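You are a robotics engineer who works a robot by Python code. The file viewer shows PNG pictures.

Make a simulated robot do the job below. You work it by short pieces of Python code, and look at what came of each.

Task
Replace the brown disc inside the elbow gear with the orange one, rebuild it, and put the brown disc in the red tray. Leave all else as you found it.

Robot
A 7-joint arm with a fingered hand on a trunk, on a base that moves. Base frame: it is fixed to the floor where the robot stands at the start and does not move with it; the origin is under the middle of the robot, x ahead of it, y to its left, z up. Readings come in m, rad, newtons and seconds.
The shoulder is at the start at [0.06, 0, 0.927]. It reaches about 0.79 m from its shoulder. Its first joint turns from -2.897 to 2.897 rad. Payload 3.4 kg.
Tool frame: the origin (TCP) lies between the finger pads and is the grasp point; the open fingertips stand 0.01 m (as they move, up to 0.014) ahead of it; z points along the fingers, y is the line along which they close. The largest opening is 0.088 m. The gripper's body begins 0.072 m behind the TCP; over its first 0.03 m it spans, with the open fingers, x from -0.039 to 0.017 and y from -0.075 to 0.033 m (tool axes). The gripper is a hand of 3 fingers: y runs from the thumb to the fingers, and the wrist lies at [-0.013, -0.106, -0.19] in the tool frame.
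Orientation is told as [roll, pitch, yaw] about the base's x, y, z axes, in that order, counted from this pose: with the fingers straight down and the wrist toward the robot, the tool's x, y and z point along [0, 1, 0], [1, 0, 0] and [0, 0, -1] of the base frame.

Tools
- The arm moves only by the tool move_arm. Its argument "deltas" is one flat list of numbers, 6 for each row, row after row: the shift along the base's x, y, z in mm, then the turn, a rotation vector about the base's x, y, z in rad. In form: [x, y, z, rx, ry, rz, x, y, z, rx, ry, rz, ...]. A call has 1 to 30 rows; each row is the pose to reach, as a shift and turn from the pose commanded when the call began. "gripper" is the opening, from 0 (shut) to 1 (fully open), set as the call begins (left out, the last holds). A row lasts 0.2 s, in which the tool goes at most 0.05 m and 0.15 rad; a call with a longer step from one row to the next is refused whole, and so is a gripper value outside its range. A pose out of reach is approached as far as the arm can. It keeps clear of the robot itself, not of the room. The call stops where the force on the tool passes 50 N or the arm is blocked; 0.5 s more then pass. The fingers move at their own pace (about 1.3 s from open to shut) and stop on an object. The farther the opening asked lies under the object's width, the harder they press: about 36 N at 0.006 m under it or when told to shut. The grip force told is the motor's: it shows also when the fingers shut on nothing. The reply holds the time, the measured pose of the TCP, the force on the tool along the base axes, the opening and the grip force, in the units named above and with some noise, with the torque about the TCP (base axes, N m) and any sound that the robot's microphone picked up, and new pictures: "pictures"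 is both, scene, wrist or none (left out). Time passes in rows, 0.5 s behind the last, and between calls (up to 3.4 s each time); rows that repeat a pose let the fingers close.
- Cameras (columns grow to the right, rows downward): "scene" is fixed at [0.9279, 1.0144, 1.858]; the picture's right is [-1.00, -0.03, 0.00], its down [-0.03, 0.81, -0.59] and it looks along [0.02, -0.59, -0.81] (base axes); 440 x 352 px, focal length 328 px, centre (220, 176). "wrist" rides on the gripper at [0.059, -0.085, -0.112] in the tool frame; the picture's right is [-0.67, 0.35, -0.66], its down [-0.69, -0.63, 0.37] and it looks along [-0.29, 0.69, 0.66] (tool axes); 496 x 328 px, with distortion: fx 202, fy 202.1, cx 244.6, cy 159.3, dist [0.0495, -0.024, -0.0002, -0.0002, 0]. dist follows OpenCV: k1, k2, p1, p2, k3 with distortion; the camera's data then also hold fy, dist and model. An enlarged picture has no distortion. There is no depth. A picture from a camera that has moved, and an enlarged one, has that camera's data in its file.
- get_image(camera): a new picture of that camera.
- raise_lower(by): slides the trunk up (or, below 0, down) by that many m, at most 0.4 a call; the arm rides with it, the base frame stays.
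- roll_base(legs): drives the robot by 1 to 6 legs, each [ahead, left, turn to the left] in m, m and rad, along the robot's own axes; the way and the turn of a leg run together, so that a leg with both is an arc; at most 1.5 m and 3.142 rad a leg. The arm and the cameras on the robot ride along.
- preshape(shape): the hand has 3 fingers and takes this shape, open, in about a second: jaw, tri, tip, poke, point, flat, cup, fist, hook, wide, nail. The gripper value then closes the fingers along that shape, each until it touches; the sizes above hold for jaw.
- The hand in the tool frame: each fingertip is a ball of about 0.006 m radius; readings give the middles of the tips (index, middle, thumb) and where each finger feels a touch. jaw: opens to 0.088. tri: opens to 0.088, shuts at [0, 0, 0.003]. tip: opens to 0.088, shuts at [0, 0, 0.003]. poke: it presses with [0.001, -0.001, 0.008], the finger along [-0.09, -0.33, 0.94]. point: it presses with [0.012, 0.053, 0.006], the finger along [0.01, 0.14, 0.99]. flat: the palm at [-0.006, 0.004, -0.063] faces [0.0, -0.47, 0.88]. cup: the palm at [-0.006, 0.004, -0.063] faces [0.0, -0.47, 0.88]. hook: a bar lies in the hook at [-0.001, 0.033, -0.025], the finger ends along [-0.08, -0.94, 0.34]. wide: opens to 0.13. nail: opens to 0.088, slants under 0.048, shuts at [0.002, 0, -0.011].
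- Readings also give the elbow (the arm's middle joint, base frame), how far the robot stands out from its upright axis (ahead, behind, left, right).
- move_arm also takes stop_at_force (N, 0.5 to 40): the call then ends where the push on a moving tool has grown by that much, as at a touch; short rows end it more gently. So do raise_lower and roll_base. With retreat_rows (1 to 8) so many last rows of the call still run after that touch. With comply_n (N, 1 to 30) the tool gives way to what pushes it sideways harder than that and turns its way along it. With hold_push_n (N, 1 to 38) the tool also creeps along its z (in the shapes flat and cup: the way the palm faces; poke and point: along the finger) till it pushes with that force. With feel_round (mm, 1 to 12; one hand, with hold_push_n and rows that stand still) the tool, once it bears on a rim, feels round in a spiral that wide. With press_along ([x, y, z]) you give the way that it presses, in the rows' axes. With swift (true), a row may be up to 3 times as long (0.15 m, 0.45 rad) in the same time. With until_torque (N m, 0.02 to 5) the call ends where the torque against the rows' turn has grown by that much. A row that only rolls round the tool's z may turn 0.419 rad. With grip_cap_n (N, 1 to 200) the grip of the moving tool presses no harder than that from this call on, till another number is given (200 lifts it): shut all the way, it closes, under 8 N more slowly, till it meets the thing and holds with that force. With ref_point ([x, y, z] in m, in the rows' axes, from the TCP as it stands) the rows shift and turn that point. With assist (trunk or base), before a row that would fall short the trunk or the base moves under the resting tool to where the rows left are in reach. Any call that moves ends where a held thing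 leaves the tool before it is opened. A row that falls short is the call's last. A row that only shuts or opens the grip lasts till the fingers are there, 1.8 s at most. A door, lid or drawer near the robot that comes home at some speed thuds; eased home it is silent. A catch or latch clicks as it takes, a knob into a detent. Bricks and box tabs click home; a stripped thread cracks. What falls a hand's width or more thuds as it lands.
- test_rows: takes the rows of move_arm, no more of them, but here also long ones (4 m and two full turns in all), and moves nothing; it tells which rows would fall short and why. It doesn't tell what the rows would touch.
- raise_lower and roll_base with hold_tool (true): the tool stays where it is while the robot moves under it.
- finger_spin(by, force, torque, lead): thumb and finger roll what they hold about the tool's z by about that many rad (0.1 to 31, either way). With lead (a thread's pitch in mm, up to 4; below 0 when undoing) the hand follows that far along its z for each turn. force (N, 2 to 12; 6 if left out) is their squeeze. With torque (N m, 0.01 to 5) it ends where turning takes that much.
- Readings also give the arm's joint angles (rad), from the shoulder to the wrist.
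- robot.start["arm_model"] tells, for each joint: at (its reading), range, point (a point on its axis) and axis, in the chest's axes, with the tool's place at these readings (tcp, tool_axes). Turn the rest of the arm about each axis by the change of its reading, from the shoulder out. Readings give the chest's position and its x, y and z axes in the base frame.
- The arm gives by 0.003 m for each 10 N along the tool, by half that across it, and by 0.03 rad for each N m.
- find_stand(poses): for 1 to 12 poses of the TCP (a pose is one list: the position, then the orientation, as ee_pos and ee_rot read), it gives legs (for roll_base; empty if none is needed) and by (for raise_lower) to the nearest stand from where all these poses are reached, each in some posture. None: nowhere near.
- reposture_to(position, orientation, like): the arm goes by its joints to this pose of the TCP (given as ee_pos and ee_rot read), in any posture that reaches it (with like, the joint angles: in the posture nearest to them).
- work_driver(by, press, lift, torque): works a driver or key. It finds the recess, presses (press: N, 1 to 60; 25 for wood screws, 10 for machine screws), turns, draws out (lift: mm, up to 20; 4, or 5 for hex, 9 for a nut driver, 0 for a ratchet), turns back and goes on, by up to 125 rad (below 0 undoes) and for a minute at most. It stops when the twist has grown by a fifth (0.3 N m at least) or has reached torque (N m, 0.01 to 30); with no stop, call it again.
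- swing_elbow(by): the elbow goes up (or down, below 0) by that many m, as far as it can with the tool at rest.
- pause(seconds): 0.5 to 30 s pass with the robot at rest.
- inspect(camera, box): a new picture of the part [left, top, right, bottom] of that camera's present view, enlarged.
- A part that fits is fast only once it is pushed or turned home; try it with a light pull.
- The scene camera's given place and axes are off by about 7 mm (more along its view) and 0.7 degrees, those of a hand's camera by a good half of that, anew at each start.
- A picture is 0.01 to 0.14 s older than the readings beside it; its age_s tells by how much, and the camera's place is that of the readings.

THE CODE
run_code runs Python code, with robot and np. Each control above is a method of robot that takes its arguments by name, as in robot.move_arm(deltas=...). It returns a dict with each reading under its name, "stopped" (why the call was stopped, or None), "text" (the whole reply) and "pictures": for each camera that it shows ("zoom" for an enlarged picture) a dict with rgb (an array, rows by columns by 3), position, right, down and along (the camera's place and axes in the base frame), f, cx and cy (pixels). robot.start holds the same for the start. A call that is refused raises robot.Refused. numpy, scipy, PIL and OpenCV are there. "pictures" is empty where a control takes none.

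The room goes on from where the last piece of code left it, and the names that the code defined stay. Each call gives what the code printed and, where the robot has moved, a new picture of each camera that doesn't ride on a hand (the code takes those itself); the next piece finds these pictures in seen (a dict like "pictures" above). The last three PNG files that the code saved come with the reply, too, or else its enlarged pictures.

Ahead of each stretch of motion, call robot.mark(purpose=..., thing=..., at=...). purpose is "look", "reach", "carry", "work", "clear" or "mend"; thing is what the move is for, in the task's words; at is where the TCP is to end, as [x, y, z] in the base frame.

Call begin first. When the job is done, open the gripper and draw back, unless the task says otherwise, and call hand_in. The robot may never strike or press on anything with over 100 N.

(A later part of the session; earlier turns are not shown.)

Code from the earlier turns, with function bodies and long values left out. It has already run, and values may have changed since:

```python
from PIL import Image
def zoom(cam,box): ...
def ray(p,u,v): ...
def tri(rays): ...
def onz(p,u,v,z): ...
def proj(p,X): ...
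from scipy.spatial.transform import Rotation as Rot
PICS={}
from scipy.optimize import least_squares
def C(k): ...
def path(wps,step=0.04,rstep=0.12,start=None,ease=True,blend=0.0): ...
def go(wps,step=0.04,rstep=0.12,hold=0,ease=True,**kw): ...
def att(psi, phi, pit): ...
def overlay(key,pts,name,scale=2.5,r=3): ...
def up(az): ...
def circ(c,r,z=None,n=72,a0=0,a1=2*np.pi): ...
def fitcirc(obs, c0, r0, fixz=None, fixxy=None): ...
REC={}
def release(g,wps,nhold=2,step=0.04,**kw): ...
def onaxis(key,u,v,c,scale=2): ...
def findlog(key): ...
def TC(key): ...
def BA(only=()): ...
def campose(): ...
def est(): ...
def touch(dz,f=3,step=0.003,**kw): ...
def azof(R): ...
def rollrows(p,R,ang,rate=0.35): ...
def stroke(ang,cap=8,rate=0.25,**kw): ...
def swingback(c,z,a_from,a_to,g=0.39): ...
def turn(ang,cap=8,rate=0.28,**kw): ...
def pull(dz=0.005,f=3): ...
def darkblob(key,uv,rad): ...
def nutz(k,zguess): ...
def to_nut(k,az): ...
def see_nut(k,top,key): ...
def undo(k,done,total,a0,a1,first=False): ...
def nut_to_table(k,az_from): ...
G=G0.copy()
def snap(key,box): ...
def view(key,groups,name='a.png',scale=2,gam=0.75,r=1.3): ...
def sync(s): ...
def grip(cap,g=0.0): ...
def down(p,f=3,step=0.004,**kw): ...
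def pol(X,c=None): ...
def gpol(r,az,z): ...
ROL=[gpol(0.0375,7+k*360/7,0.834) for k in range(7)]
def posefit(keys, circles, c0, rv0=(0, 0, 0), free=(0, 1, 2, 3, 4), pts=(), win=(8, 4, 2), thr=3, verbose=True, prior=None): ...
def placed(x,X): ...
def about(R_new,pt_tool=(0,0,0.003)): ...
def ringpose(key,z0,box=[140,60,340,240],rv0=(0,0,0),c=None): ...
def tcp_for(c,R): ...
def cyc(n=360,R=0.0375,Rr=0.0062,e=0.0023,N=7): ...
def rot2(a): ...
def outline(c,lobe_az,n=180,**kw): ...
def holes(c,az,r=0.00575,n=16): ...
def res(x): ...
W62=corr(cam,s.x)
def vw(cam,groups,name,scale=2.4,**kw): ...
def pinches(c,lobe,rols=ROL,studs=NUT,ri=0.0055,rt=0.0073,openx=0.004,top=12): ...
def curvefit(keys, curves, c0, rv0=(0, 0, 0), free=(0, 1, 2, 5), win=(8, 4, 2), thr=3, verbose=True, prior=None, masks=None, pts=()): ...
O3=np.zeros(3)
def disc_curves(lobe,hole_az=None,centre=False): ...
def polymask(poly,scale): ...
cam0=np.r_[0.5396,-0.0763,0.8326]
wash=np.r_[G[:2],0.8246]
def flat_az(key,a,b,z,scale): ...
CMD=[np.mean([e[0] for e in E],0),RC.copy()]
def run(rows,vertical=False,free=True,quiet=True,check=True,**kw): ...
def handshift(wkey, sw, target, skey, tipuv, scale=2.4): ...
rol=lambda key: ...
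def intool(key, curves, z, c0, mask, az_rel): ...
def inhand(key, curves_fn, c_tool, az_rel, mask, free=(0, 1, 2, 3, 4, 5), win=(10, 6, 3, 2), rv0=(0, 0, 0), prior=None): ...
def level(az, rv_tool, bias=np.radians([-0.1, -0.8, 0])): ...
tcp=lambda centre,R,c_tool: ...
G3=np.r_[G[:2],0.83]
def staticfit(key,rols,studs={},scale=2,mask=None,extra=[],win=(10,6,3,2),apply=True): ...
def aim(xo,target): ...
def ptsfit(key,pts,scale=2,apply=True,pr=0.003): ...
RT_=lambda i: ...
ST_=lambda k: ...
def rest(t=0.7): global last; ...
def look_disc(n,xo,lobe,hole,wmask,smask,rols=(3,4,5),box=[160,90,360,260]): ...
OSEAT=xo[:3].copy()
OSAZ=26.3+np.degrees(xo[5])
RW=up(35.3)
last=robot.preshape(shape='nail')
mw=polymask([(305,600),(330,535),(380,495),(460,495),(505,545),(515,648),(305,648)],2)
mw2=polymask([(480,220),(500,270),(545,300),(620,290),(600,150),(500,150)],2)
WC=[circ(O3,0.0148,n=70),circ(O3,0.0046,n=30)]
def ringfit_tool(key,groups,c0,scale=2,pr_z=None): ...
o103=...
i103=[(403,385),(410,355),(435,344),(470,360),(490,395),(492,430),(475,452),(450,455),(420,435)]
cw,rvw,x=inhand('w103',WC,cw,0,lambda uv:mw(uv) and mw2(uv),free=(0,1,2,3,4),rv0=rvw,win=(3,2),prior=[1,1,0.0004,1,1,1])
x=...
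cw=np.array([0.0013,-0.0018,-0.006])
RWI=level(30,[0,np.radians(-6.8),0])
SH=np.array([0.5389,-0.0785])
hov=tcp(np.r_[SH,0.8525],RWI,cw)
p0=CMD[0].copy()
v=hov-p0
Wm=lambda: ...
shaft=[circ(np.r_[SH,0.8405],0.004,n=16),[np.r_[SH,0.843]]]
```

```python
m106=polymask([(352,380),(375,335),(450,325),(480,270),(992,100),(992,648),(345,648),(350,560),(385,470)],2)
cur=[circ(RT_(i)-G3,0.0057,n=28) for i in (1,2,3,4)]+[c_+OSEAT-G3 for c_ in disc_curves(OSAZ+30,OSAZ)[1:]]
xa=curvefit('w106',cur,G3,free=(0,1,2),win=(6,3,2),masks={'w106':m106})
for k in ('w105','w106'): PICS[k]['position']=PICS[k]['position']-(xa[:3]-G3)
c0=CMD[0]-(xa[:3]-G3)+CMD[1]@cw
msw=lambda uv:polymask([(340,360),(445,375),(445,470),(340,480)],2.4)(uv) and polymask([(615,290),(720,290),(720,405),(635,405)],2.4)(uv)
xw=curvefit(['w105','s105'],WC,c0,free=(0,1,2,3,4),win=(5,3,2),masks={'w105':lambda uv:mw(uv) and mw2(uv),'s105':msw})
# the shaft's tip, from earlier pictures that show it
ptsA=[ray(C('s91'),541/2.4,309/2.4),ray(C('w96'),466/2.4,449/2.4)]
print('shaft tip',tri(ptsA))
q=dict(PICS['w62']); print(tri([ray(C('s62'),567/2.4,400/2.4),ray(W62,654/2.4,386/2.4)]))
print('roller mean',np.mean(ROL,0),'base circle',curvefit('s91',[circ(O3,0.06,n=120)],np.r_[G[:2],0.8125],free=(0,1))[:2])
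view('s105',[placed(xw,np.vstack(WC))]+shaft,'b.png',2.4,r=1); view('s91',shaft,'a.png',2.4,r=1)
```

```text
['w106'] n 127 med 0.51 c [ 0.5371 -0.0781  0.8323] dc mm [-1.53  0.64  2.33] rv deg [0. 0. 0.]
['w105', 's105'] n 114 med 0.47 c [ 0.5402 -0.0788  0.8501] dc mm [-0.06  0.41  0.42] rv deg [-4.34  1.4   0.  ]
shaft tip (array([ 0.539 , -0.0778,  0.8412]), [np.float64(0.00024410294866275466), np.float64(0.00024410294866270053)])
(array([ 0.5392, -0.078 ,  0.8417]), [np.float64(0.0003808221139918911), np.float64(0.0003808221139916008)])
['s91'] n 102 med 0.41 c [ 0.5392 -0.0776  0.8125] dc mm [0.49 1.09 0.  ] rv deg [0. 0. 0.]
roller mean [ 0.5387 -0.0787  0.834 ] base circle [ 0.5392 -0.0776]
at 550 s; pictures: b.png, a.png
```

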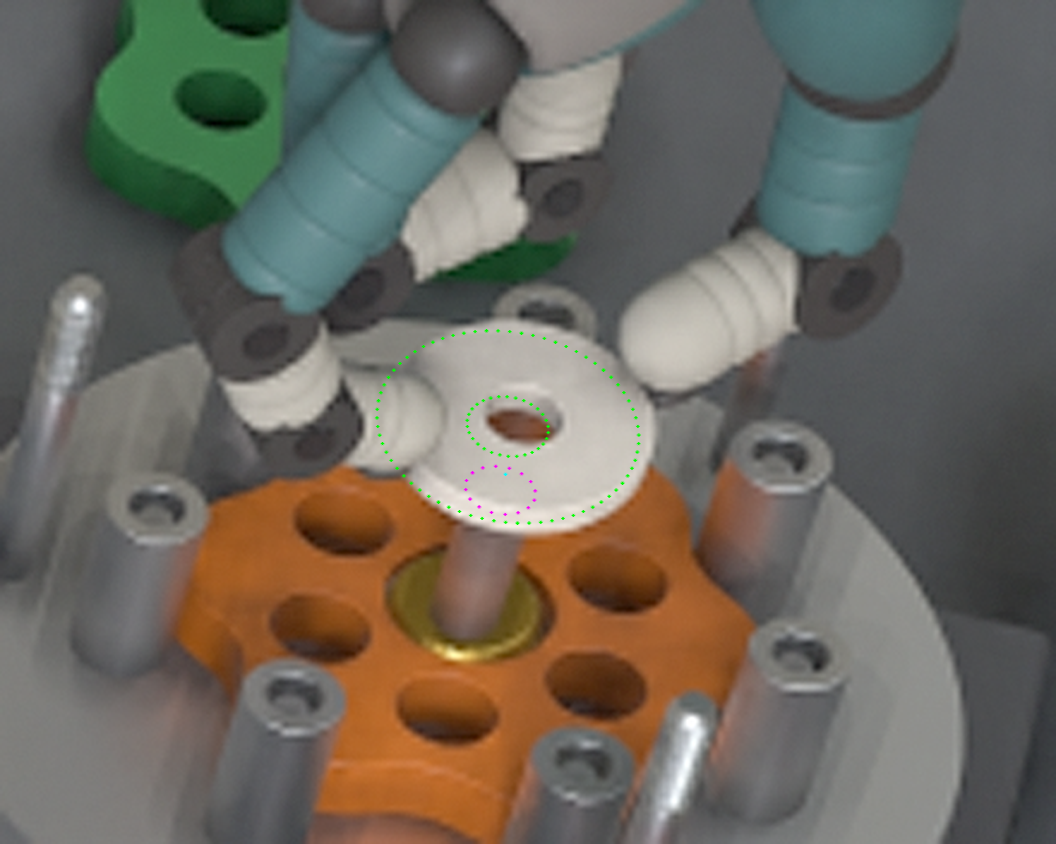

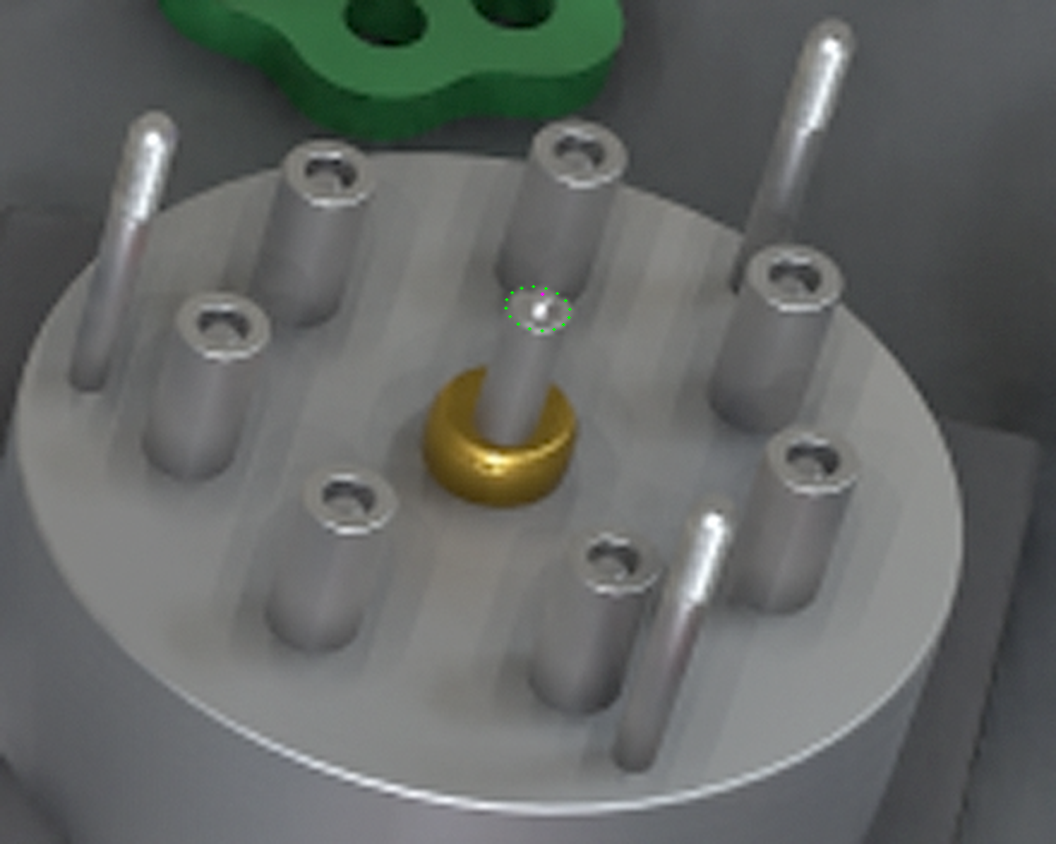

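```python
Xw,e=tri([ray(C('w105'),448.5/2,395.5/2),ray(C('s105'),525/2.4,413.5/2.4)]); print(Xw,e,(Xw[:2]-SH)*1000)
xw=curvefit(['w105','s105'],WC,Xw,free=(0,1,2,3,4),win=(3,2),masks={'w105':lambda uv:mw(uv) and mw2(uv),'s105':msw})
view('s105',[placed(xw,np.vstack(WC))]+shaft,'b.png',2.4,r=1)
view('w105',[placed(xw,np.vstack(WC)),np.vstack([circ(np.r_[SH,z_],0.004,n=24) for z_ in (0.8205,)]),[np.r_[SH,z_] for z_ in np.arange(0.8205,0.853,0.002)]],'a.png',2,r=1)
```

```text
[ 0.5387 -0.0787  0.8521] [np.float64(0.0001214807421621267), np.float64(0.00012148074216208643)] [-0.2447 -0.2481]
['w105', 's105'] n 129 med 0.42 c [ 0.5387 -0.0787  0.8519] dc mm [ 0.05  0.01 -0.15] rv deg [-2.49  1.71  0.  ]
at 550 s; pictures: b.png, a.png
```

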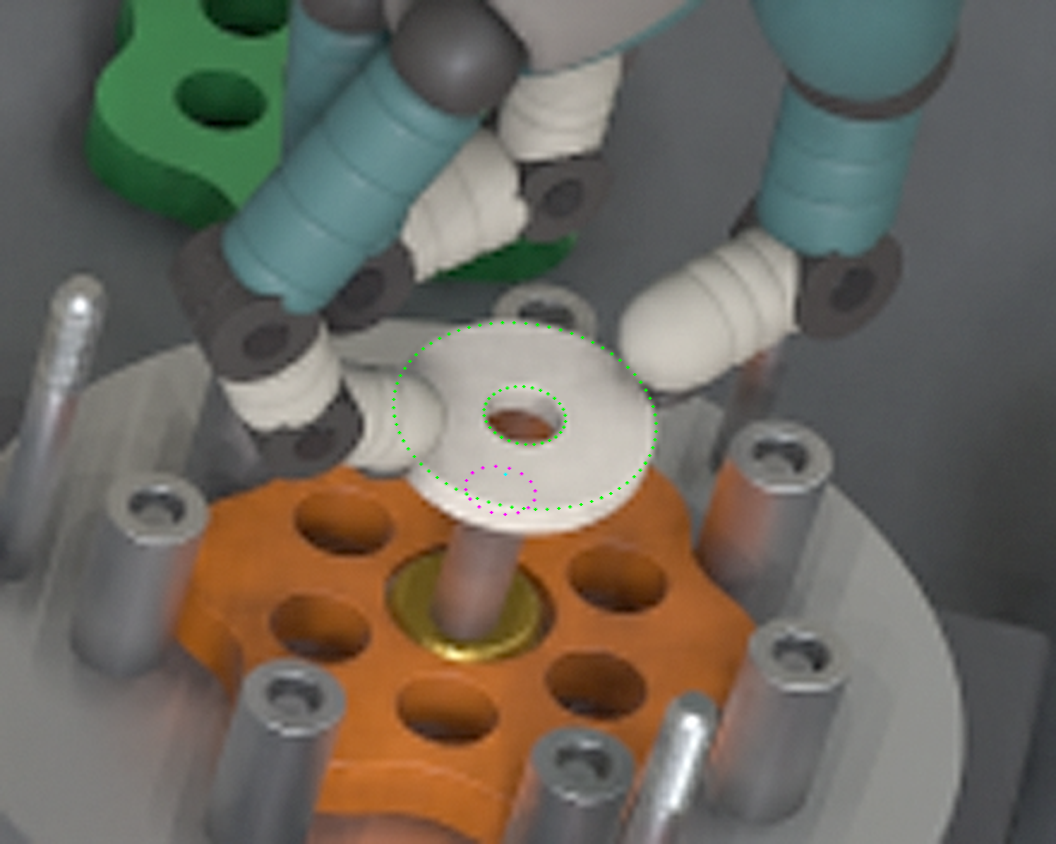

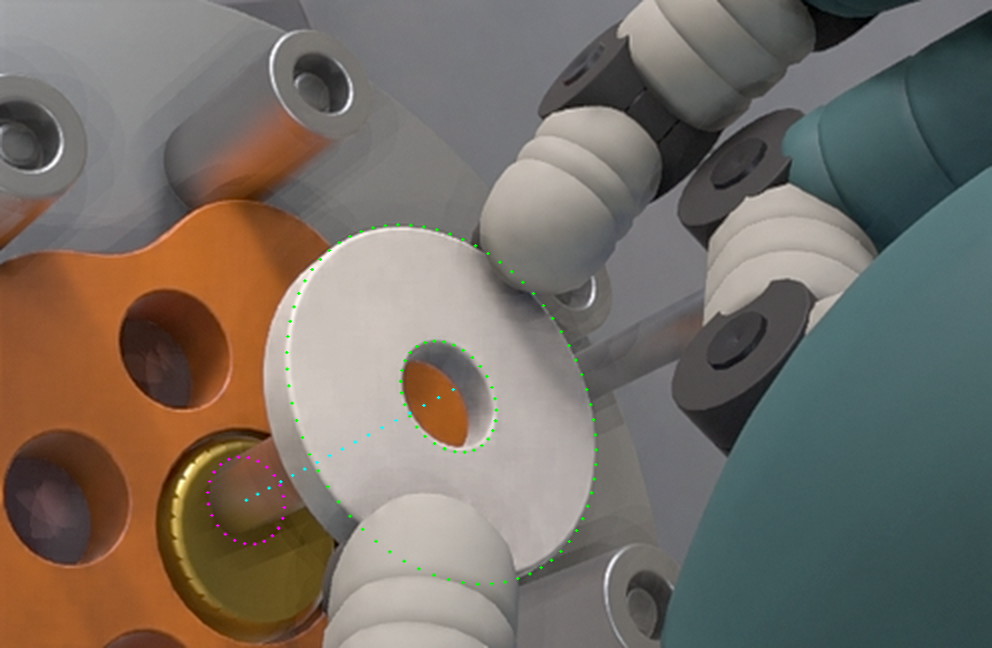

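```python
sync(CMD[0]-(xw[:3]-CMD[1]@cw))
p1=CMD[0]+np.r_[SH-xw[:2]+[0.0001,0.0004],0]
r=run(path([(p1+[0,0,-0.004],CMD[1]),(p1+[0,0,-0.0125],CMD[1])],0.002,ease=False),vertical=True,stop_at_force=1.5,free=False)
print(r['fingertips'],r.get('touch'))
snap('w107',[200,150,300,225]); PICS['s107']=zoom('scene',[307,101,329,119])
view('w107',[],'a.png',2); view('s107',shaft,'b.png',2.4,r=1)
```

```text
t 551.6 F [0.3, 0.3, 0.0] w 0.0216 f 5.6 at [ 0.5409 -0.0773  0.838 ] dev [-0.   0.9  4.7] STOP stopped in row 7: the force on the tool changed by as much as was aske []
[[0.0019, 0.0163, -0.0091], [-0.0067, -0.0021, -0.0481], [0.0007, -0.0193, -0.0106]] [[-0.0009, 0.0138, -0.004], None, [-0.0011, -0.015, -0.0052]]
at 552 s; pictures: scene, a.png, b.png
```

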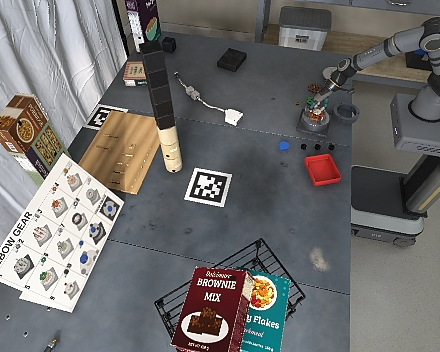

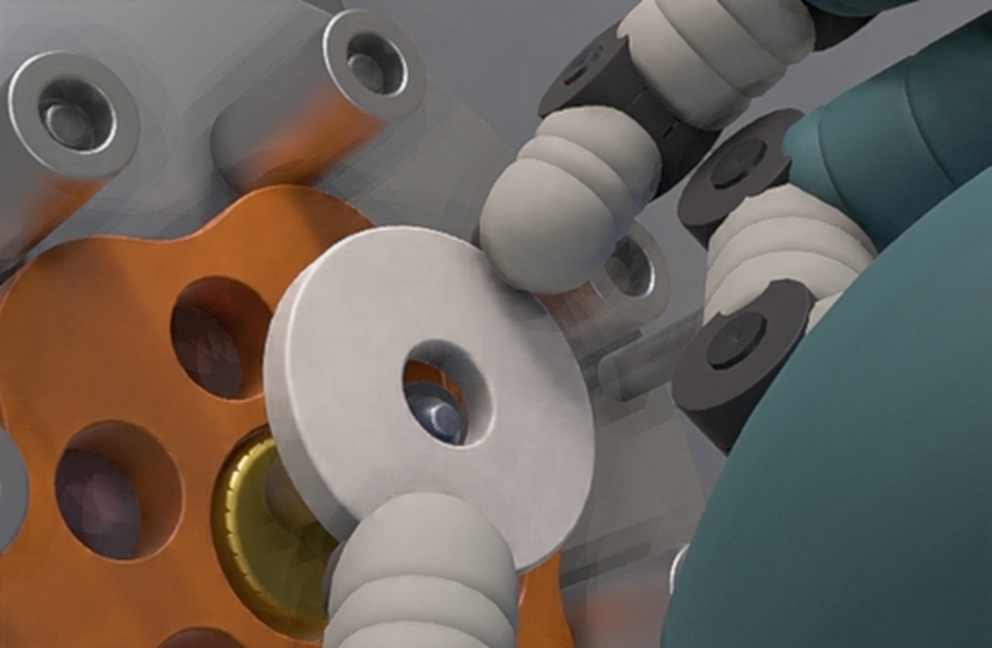

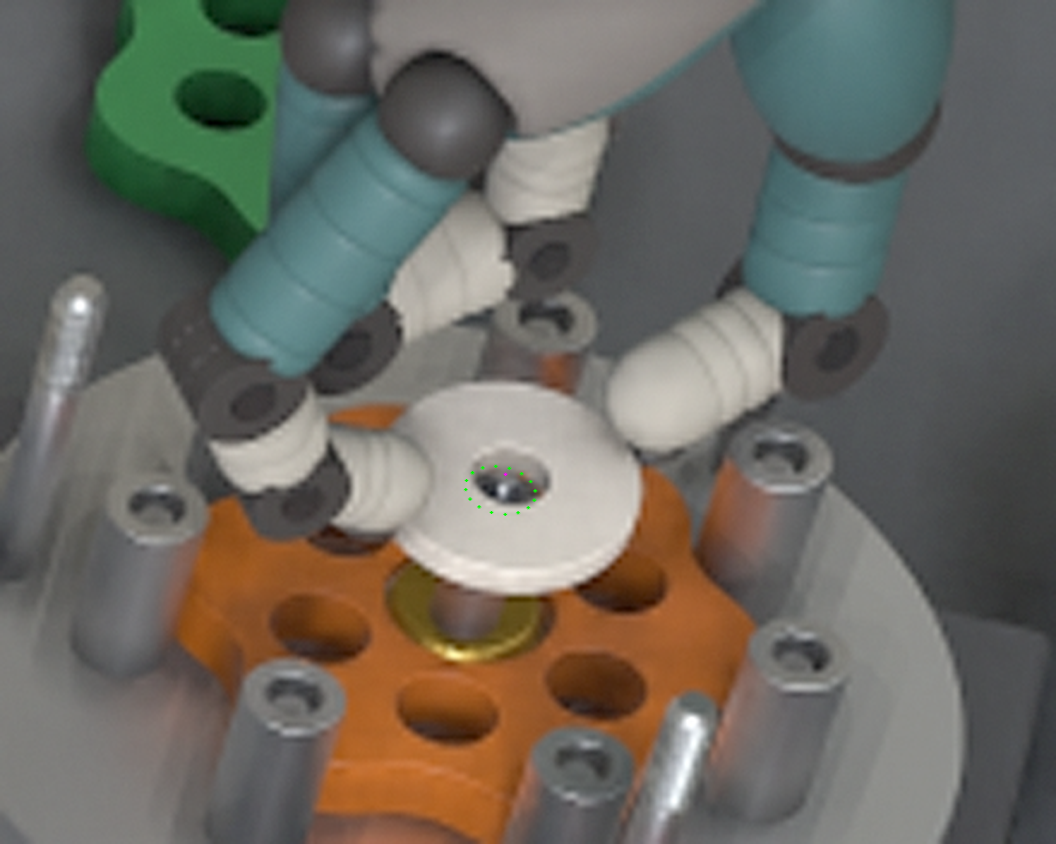

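```python
snap('w108',[232,186,262,206]); view('w108',[],'a.png',2)
cam=TC('w108')
print(proj(cam,cw)*2)
for d_ in ([0.001,0,0],[0,0.001,0],[0,0,0.001]): print(d_,(proj(cam,cw+d_)-proj(cam,cw))*2)
```

```text
[[418.4648 323.9312]]
[0.001, 0, 0] [[-28.8033 -26.9939]]
[0, 0.001, 0] [[ 14.6317 -32.4373]]
[0, 0, 0.001] [[-28.0664  10.4211]]
at 552 s; pictures: a.png
```

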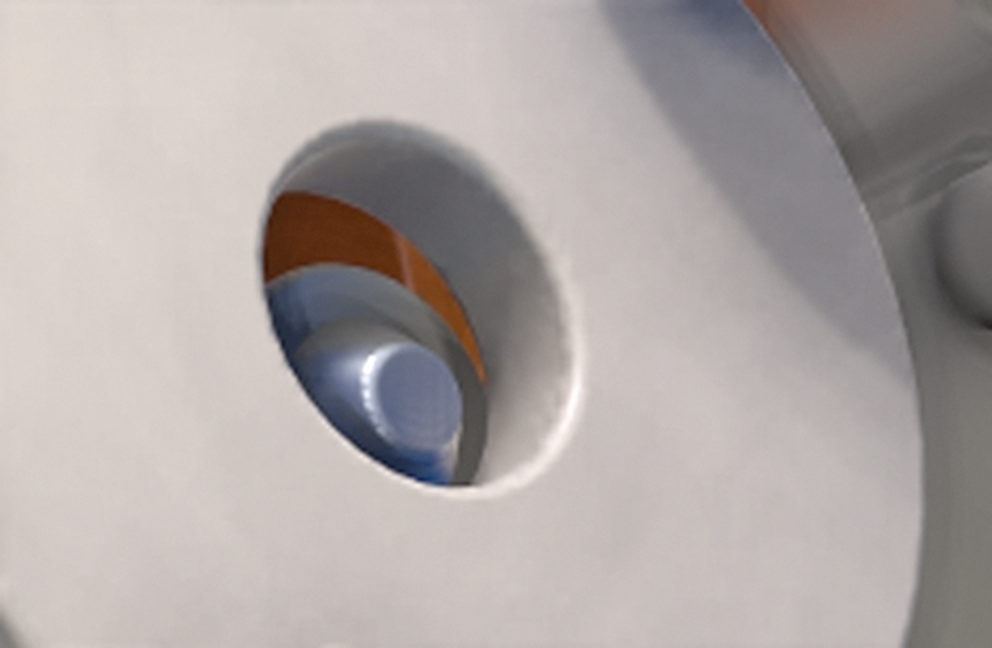

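```python
def circ_in_plane(key,L,P0,n,r,scale=2):
    cam=TC(key); P=[]
    for u,v in L:
        o,d=ray(cam,u/scale,v/scale); P.append(o+d*((P0-o)@n)/(d@n))
    P=np.array(P); e1=np.cross([0,1,0],n); e1/=np.linalg.norm(e1); e2=np.cross(n,e1); Q=np.c_[(P-P0)@e1,(P-P0)@e2]
    f=least_squares(lambda c_:np.linalg.norm(Q-c_[:2],axis=1)-(r if r else c_[2]),[0,0,0.004],x_scale=0.001); return P0+f.x[0]*e1+f.x[1]*e2,f.x[2],np.abs(f.fun).max()
n_=Rot.from_rotvec([0,np.radians(-7),0]).apply([0,0,1.])
top=circ_in_plane('w108',[(262,250),(275,190),(320,140),(375,122),(440,135),(500,185),(550,260),(578,350),(570,430),(530,480),(475,490),(400,475),(330,420),(280,335)],cw,n_,None)
bot=circ_in_plane('w108',[(285,191),(320,193),(360,208),(400,235),(440,277),(470,327),(487,385),(484,440),(470,484)],cw+n_*0.004,n_,None)
botf=circ_in_plane('w108',[(285,191),(320,193),(360,208),(400,235),(440,277),(470,327),(487,385),(484,440),(470,484)],cw+n_*0.004,n_,0.0044)
sho=circ_in_plane('w108',[(268,284),(295,269),(330,263),(370,270),(410,289),(445,320),(470,355),(485,392)],cw+n_*0.004,n_,0.004)
for nm,t in (('top',top),('bot',bot),('botf',botf),('shoulder',sho)): print(nm,(t[0]*1000).round(2),round(t[1]*1000,2),round(t[2]*1000,2))
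print('move washer by',CMD[1]@(sho[0]-botf[0])*1000)
```

```text
top [ 1.37 -1.31 -5.99] 4.46 0.24
bot [ 0.64 -1.48 -2.05] 4.48 0.08
botf [ 0.6  -1.38 -2.06] 4.0 0.08
shoulder [-0.6  -2.15 -2.2 ] 4.0 0.05
move washer by [-0.3412 -1.3877  0.0199]
at 552 s; pictures: none, as the robot has not moved
```

```python
p1=CMD[0]+[-0.0003,-0.00125,0.0004]
rows=[(p1,CMD[1]),(p1,CMD[1])]+path([(p1+[0,0,-0.0075],CMD[1])],0.0015,start=(p1,CMD[1]),ease=False)
r=run(rows,vertical=True,stop_at_force=1.5,free=False)
print(r['fingertips'],r.get('touch'))
snap('w109',[200,150,300,225]); PICS['s109']=zoom('scene',[307,101,329,119])
view('w109',[],'a.png',2); view('s109',shaft,'b.png',2.4,r=1)
```

```text
t 553.5 F [-0.8, -0.5, -0.8] w 0.0212 f 5.0 at [ 0.5408 -0.0784  0.8312] dev [0.2 1.  0.3]  []
[[0.0019, 0.0163, -0.0091], [-0.0067, -0.0021, -0.0481], [0.0021, -0.0194, -0.0106]] [[0.002, 0.013, -0.0036], None, [0.0, -0.0151, -0.0046]]
at 554 s; pictures: scene, a.png, b.png
```

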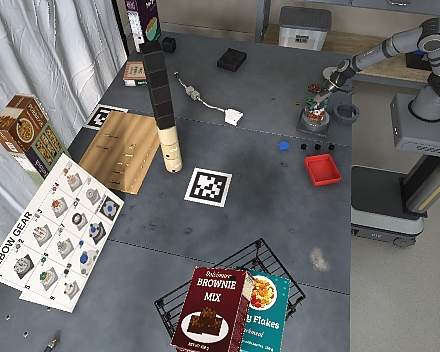

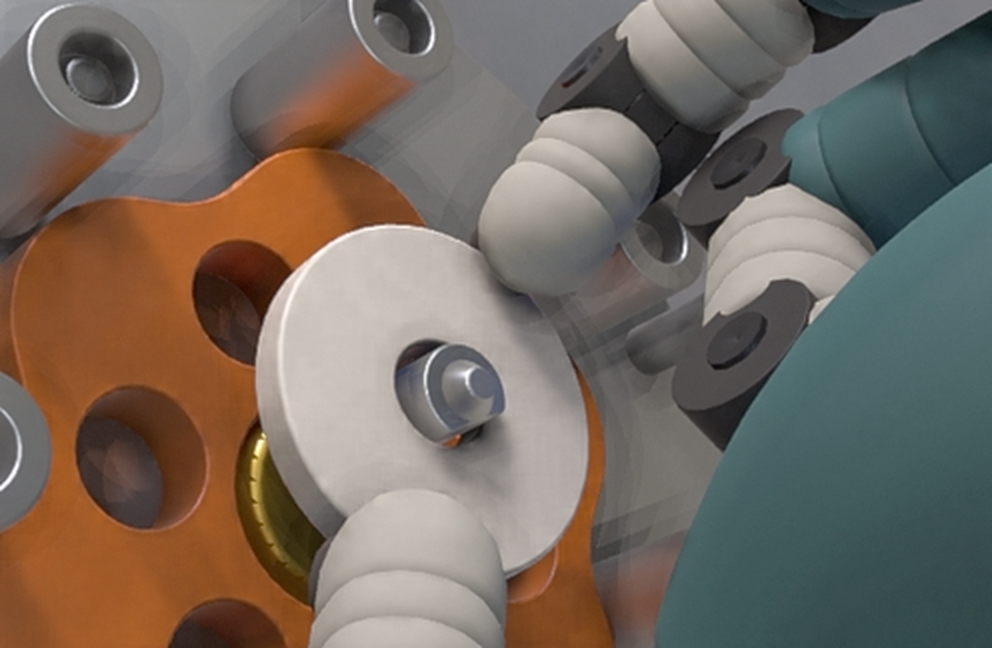

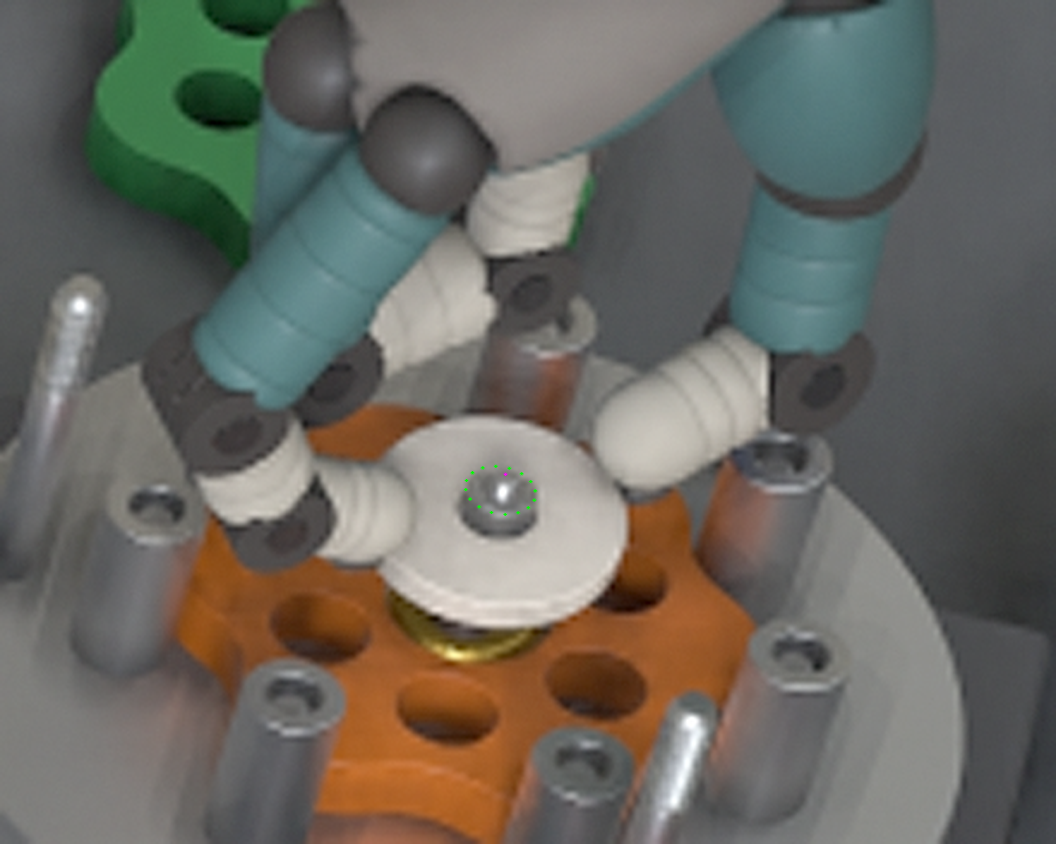

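```python
r=touch(0.0045,f=1.5,step=0.0023,free=False)
p0=CMD[0].copy()
robot.mark(purpose='clear',thing='white washer of the elbow gear',at=[*p0[:2],0.876])
r=release(0.42,[(np.r_[p0[:2],0.85],CMD[1]),(np.r_[p0[:2]+[0.003,-0.006],0.876],up(33))],nhold=2,step=0.025)
PICS['s110']=zoom('scene',[303,103,331,127]); view('s110',[circ(wash,0.015,n=40)],'a.png',2.4,r=1)
ct=np.r_[REC['cam_table'][0][:2],0.770]; uv=proj(C('s60'),ct)[0]
PICS['s111']=zoom('scene',[int(uv[0]-7),int(uv[1]-5),int(uv[0]+7),int(uv[1]+6)]); view('s111',[circ(ct,0.0093,n=30)],'b.png',2,r=1)
```

```text
t 554.4 F [-1.9, -0.7, 0.6] w 0.0213 f 5.2 at [ 0.5407 -0.0787  0.8263] dev [ 0.1  0.7 -0.1]  []
  t 556.8 F [0.2, -1.0, 0.0] w 0.0374 f 0.2 at [ 0.5459 -0.0848  0.8775] dev [2.2 0.6 1.5]  []
at 557 s; pictures: scene, a.png, b.png
```

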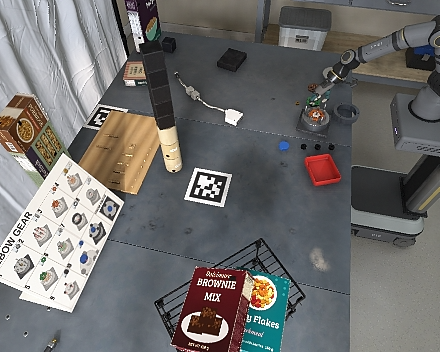

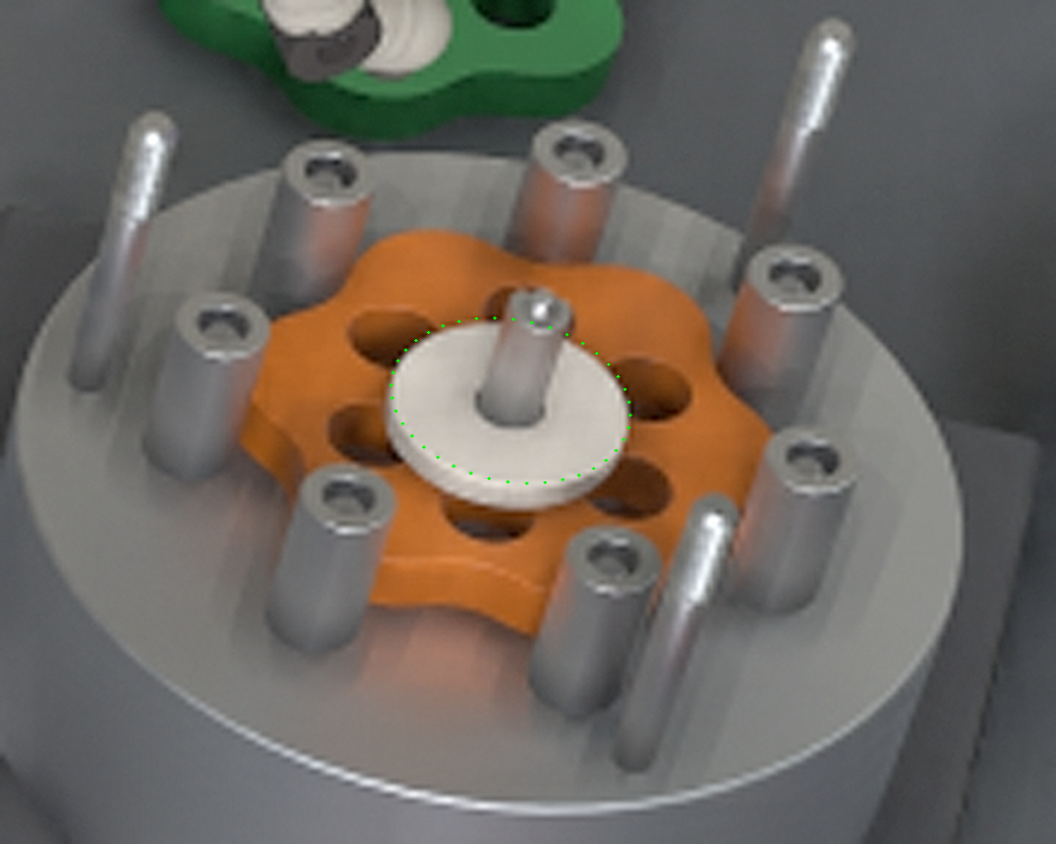

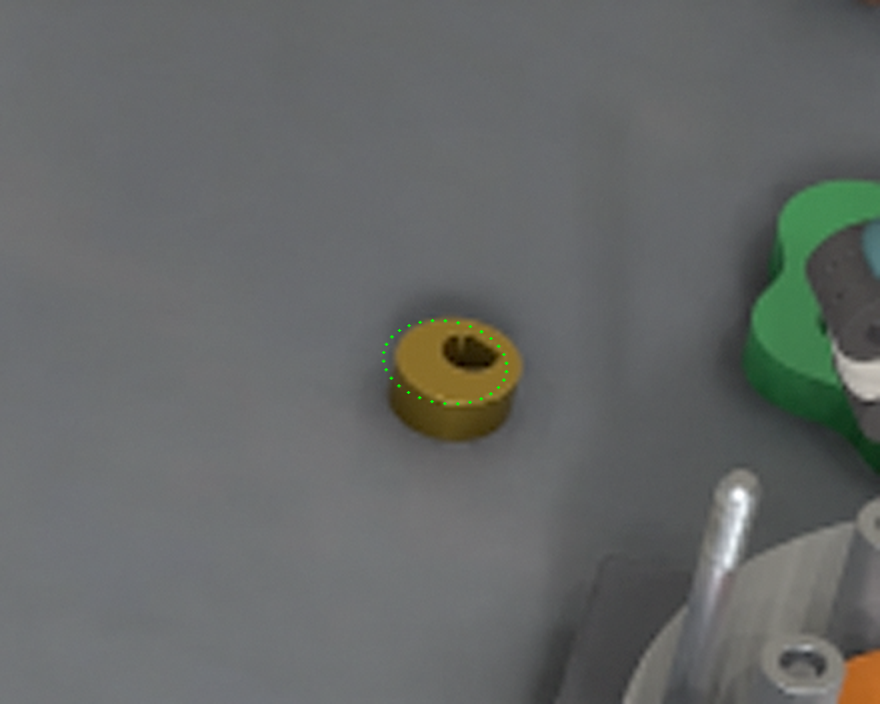

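```python
ct=np.array([0.6003,-0.2143,0.770]); RCP=up(47)
robot.mark(purpose='reach',thing='brass cam of the elbow gear',at=[*ct[:2],0.771])
last=robot.preshape(shape='tip')
p0=CMD[0].copy(); v=ct-p0; v[2]=0
r=go([(np.r_[(p0+v*0.6)[:2],0.875],up(42)),(np.r_[(p0+v*0.96)[:2],0.825],RCP),(np.r_[ct[:2],0.797],RCP),(np.r_[ct[:2],0.787],RCP)],step=0.032,gripper=0.33,hold=1)
print(r['fingertips'])
snap('w112',[205,170,288,225])
view('w112',[circ(ct,0.0093,n=30)],'a.png',2,r=1)
```

```text
t 560.0 F [-0.8, 0.5, -0.1] w 0.0284 f 0.0 at [ 0.6007 -0.2146  0.7852] dev [ 0.4 -0.3 -1.8]  []
[[0.0011, 0.0212, 0.0028], [-0.0072, -0.0035, -0.038], [0.0006, -0.0205, 0.0028]]
at 560 s; pictures: scene, a.png
```

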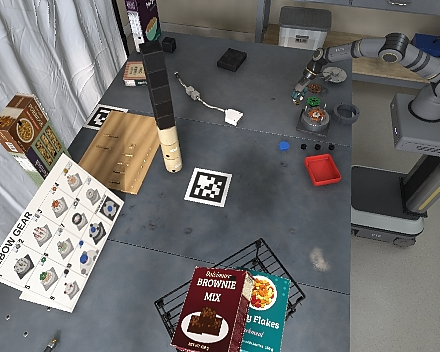

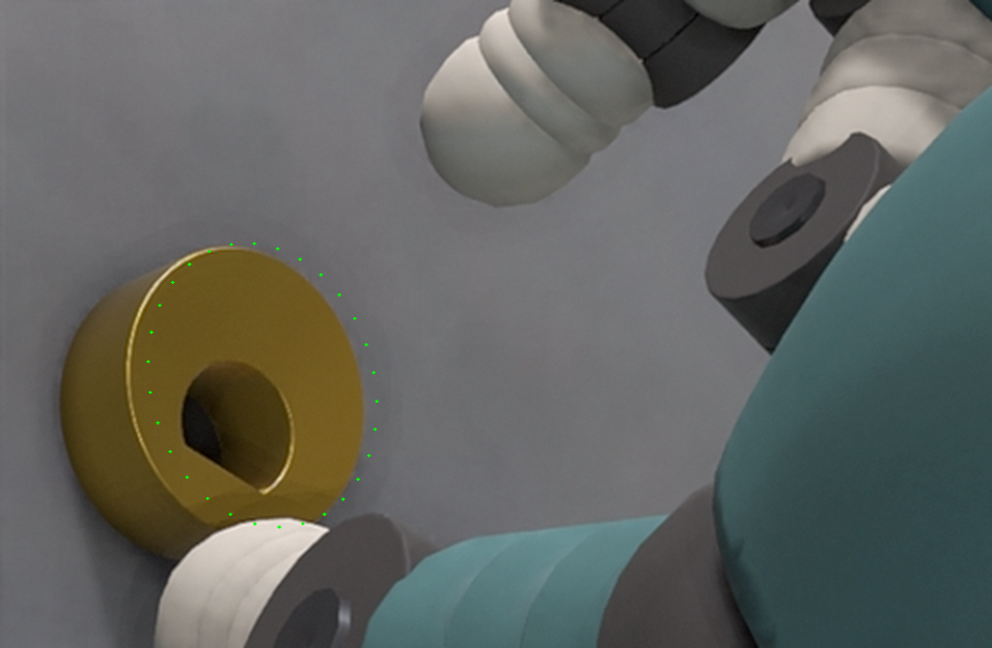

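```python
oc=[(128,370),(137,315),(160,275),(195,253),(235,248),(280,262),(320,295),(350,345),(364,400),(360,460),(340,505),(135,425),(152,470),(180,508)]
ih=[(184,440),(182,405),(192,378),(215,362),(245,364),(272,382),(288,410),(293,440),(286,472),(270,490)]
a_,e1=fitcirc([('w112',2,oc)],ct,0.0093,fixz=0.770); b_,e2=fitcirc([('w112',2,ih)],ct,0.0044,fixz=0.770)
print(a_,e1,b_,e2,pol(b_[:3],a_[:3]))
print('flat',flat_az('w112',(185,444),(263,493),0.770,2))
A_=onz(C('w112'),185/2,444/2,0.770); B_=onz(C('w112'),263/2,493/2,0.770); print('flat dist',np.cross((B_-A_)[:2]/np.linalg.norm(B_-A_),b_[:2]-A_[:2])*1000)
im=Image.fromarray(np.asarray(PICS['w109']['rgb']).astype(np.uint8)).crop((190,160,270,230)).resize((960,840),Image.BICUBIC); im.save('a.png')
im=Image.fromarray(np.asarray(PICS['w97']['rgb']).astype(np.uint8)).crop((175,170,225,214)).resize((1000,880),Image.BICUBIC); im.save('b.png')
```

```text
[ 0.5987 -0.2145  0.77    0.0096] 0.0001915387515712963 [ 0.5968 -0.2164  0.77    0.0044] 0.00011664611585509438 (np.float64(2.7), np.float64(235.7))
flat (np.float64(236.0), np.float64(6.5445985794990245))
flat dist 2.868260331906437
at 560 s; pictures: a.png, b.png
```

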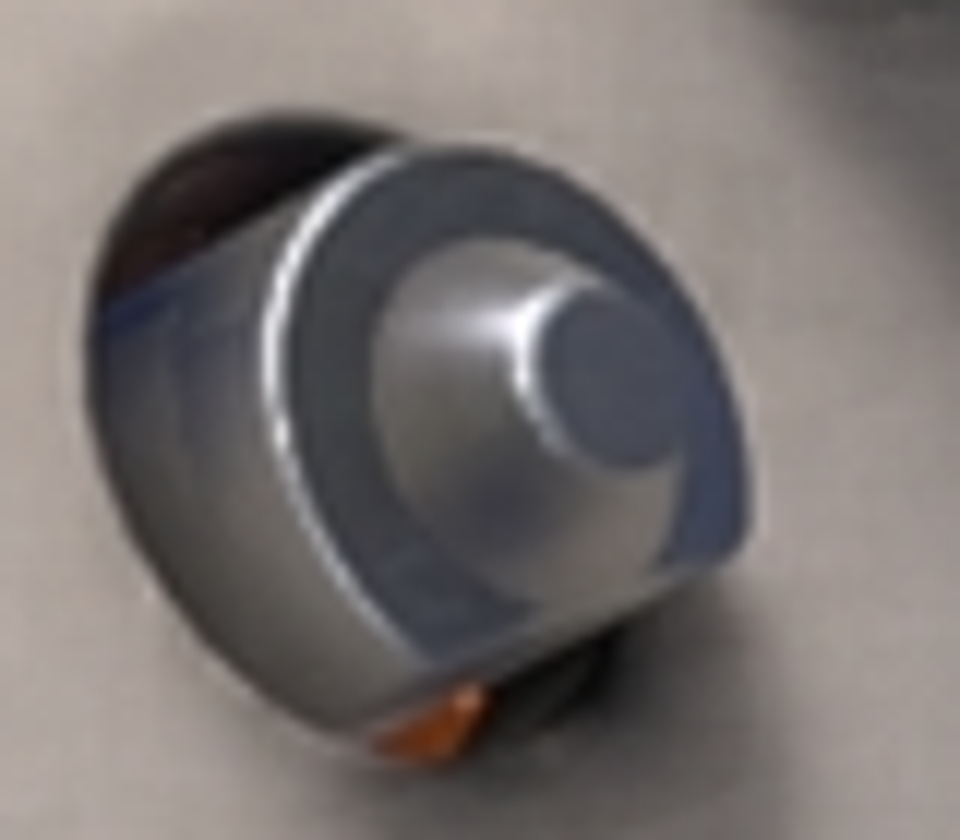

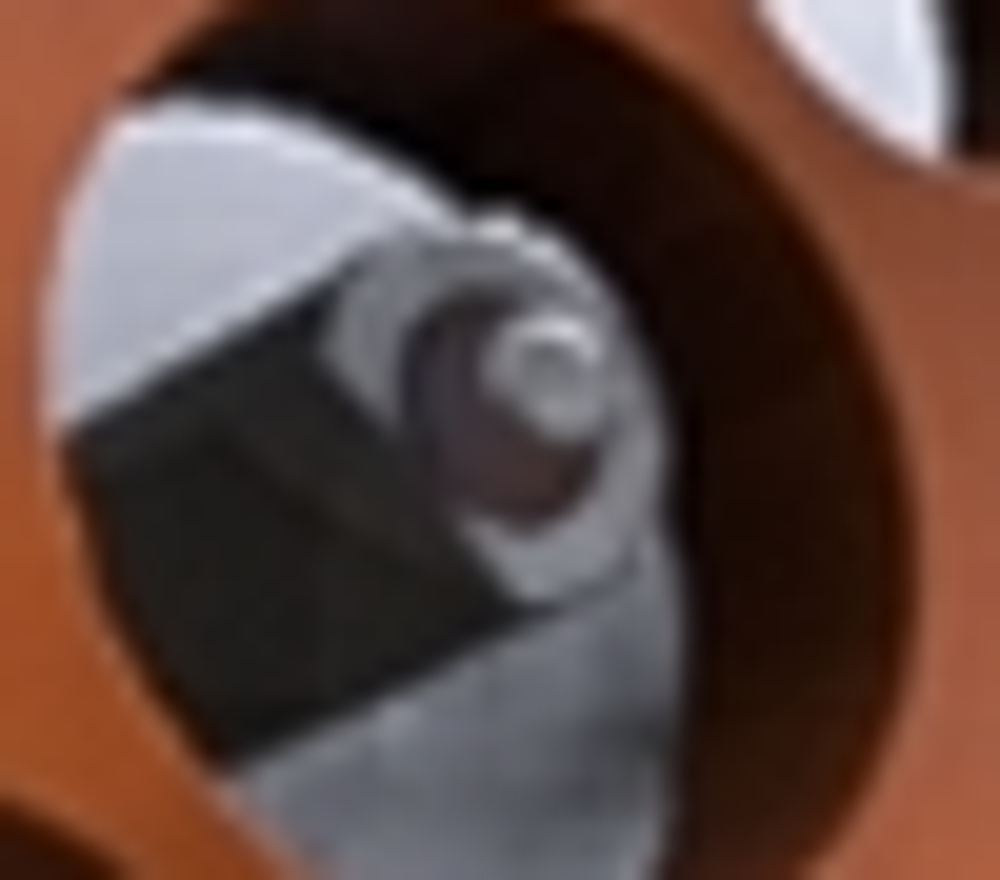

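```python
print('shaft flat now',flat_az('w109',(190+428/12,160+668/12),(190+748/12,160+555/12),0.840,1),flat_az('w97',(175+322/20,170+345/20),(175+520/20,170+600/20),0.840,1))
RCP=up(56)
# the picture reads the cam 2% large, so the hand is about 1.5 mm lower than believed
o=C('w112')['position']; cc=o+(np.r_[a_[:2],0.770]-o)*(0.0095/0.0096); print(cc)
tc=cc[:2]
r=run(path([(np.r_[tc,0.780],RCP),(np.r_[tc,0.767],RCP)],0.004,rstep=0.06,ease=False),vertical=True,stop_at_force=3,free=False)
print(r['fingertips'],r.get('touch'))
snap('w113',[205,165,288,220]); view('w113',[],'a.png',2)
```

```text
shaft flat now (np.float64(262.6), np.float64(5.914756484139472)) (np.float64(262.8), np.float64(6.351365290293105))
[ 0.5977 -0.2145  0.7713]
  t 562.1 F [-0.8, -0.5, 2.9] w 0.0259 f 0.0 at [ 0.5974 -0.2151  0.7711] dev [-0.3 -0.5  4.1] STOP stopped in row 6: the force on the tool changed by as much as was aske []
[[0.0005, 0.0188, 0.0041], [-0.0072, -0.0035, -0.038], [0.0006, -0.0205, 0.0028]] [[0.0035, 0.0212, 0.011], None, None]
at 562 s; pictures: scene, a.png
```

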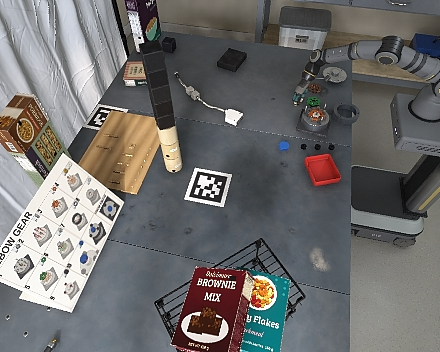

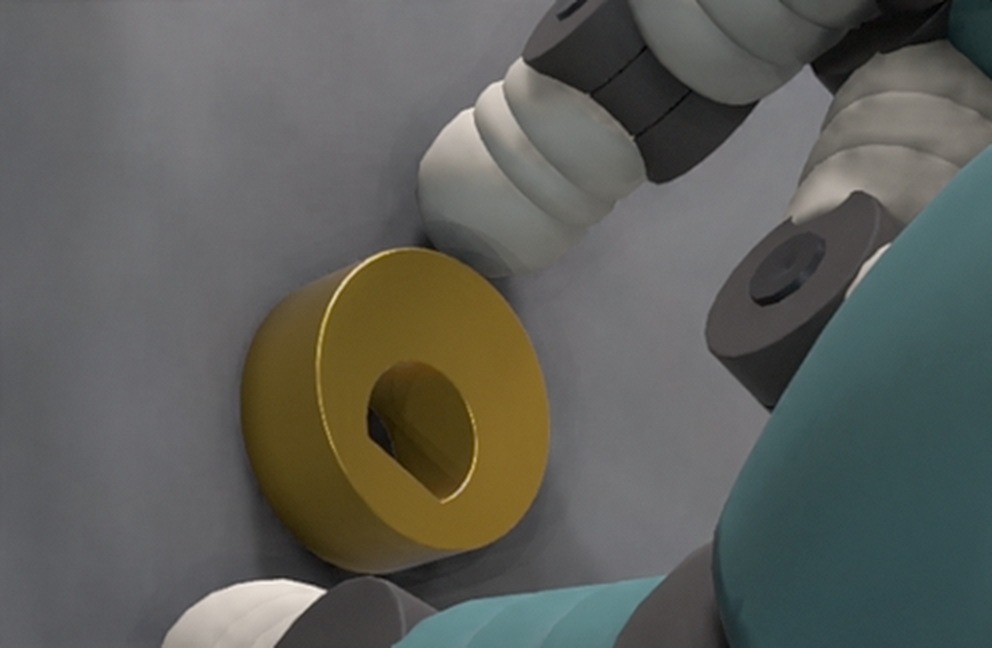

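```python
o113=[(318,370),(325,315),(345,275),(380,252),(420,249),(465,265),(505,300),(535,355),(549,420),(543,480),(515,528),(470,549),(420,543),(375,505),(340,455)]
i113=[(368,430),(369,398),(380,374),(405,361),(435,366),(460,388),(473,420),(476,450),(468,482),(450,498)]
up_=np.array([0,0,1.])
for z in (0.001,0.002,0.003):
    a=circ_in_plane('w113',o113,np.array([0,0,z]),up_,None); b=circ_in_plane('w113',i113,np.array([0,0,z]),up_,None)
    print(z,(a[0]*1000).round(2),round(a[1]*1000,2),(b[0]*1000).round(2),round(b[1]*1000,2))
def flat_tool(key,a,b,z,scale=2):
    cam=TC(key); A,B=[onz(cam,u/scale,v/scale,z) for u,v in (a,b)]; d=B-A; return np.degrees(np.arctan2(d[1],-d[0]))
print(flat_tool('w113',(370,437),(442,502),0.002))
```

```text
0.001 [-1.4   0.35  1.  ] 9.35 [-1.45 -2.41  1.  ] 4.36
0.002 [-1.96  1.12  2.  ] 9.44 [-2.01 -1.67  2.  ] 4.4
0.003 [-2.52  1.88  3.  ] 9.52 [-2.58 -0.93  3.  ] 4.44
0.16015947922877619
at 562 s; pictures: none, as the robot has not moved
```

```python
RCP2=att(56,0,2)
p1=CMD[0]+CMD[1]@np.array([-0.0023,0.0012,0])+[0,0,0.0004]
r=run([(p1,RCP2)],free=False)
r=run([(CMD[0].copy(),RCP2)],gripper=0.0,grip_cap_n=6,hold_push_n=3,free=False); print(r['fingertips'],r.get('touch'))
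CMD[0][:2]=p1[:2]; CMD[1]=RCP2.copy()
snap('w114',[205,165,288,220])
robot.mark(purpose='carry',thing='brass cam of the elbow gear',at=[*cam0[:2],0.834])
r=run(path([(CMD[0]+[0,0,0.016],RCP2)],0.008,ease=False)); print(r['fingertips'],r.get('touch'))
snap('w115',[205,165,288,220]); view('w114',[],'a.png',2); view('w115',[],'b.png',2)
```

```text
t 562.9 F [-0.5, 0.0, 2.0] w 0.0288 f 0.0 at [ 0.5988 -0.2162  0.7719] dev [-1.4 -0.9  0.3]  []
  t 564.3 F [0.3, -0.8, 2.3] w 0.0107 f 5.6 at [ 0.5989 -0.2166  0.7719] dev [-1.2 -1.2  0.4]  []
[[0.0017, 0.0111, 0.0036], [-0.0061, -0.0028, -0.043], [0.0003, -0.0154, 0.0031]] [[0.0002, 0.0076, 0.0042], None, [0.0001, -0.0114, 0.0042]]
  t 565.4 F [-0.6, -0.3, -0.2] w 0.0107 f 6.7 at [ 0.5994 -0.2162  0.7865] dev [-0.7 -0.9 -1.4]  []
[[0.0017, 0.0111, 0.0036], [-0.0061, -0.0023, -0.0496], [0.0003, -0.0154, 0.0031]] [[0.0005, 0.0082, 0.0047], None, [0.0001, -0.0101, 0.003]]
at 565 s; pictures: scene, a.png, b.png
```

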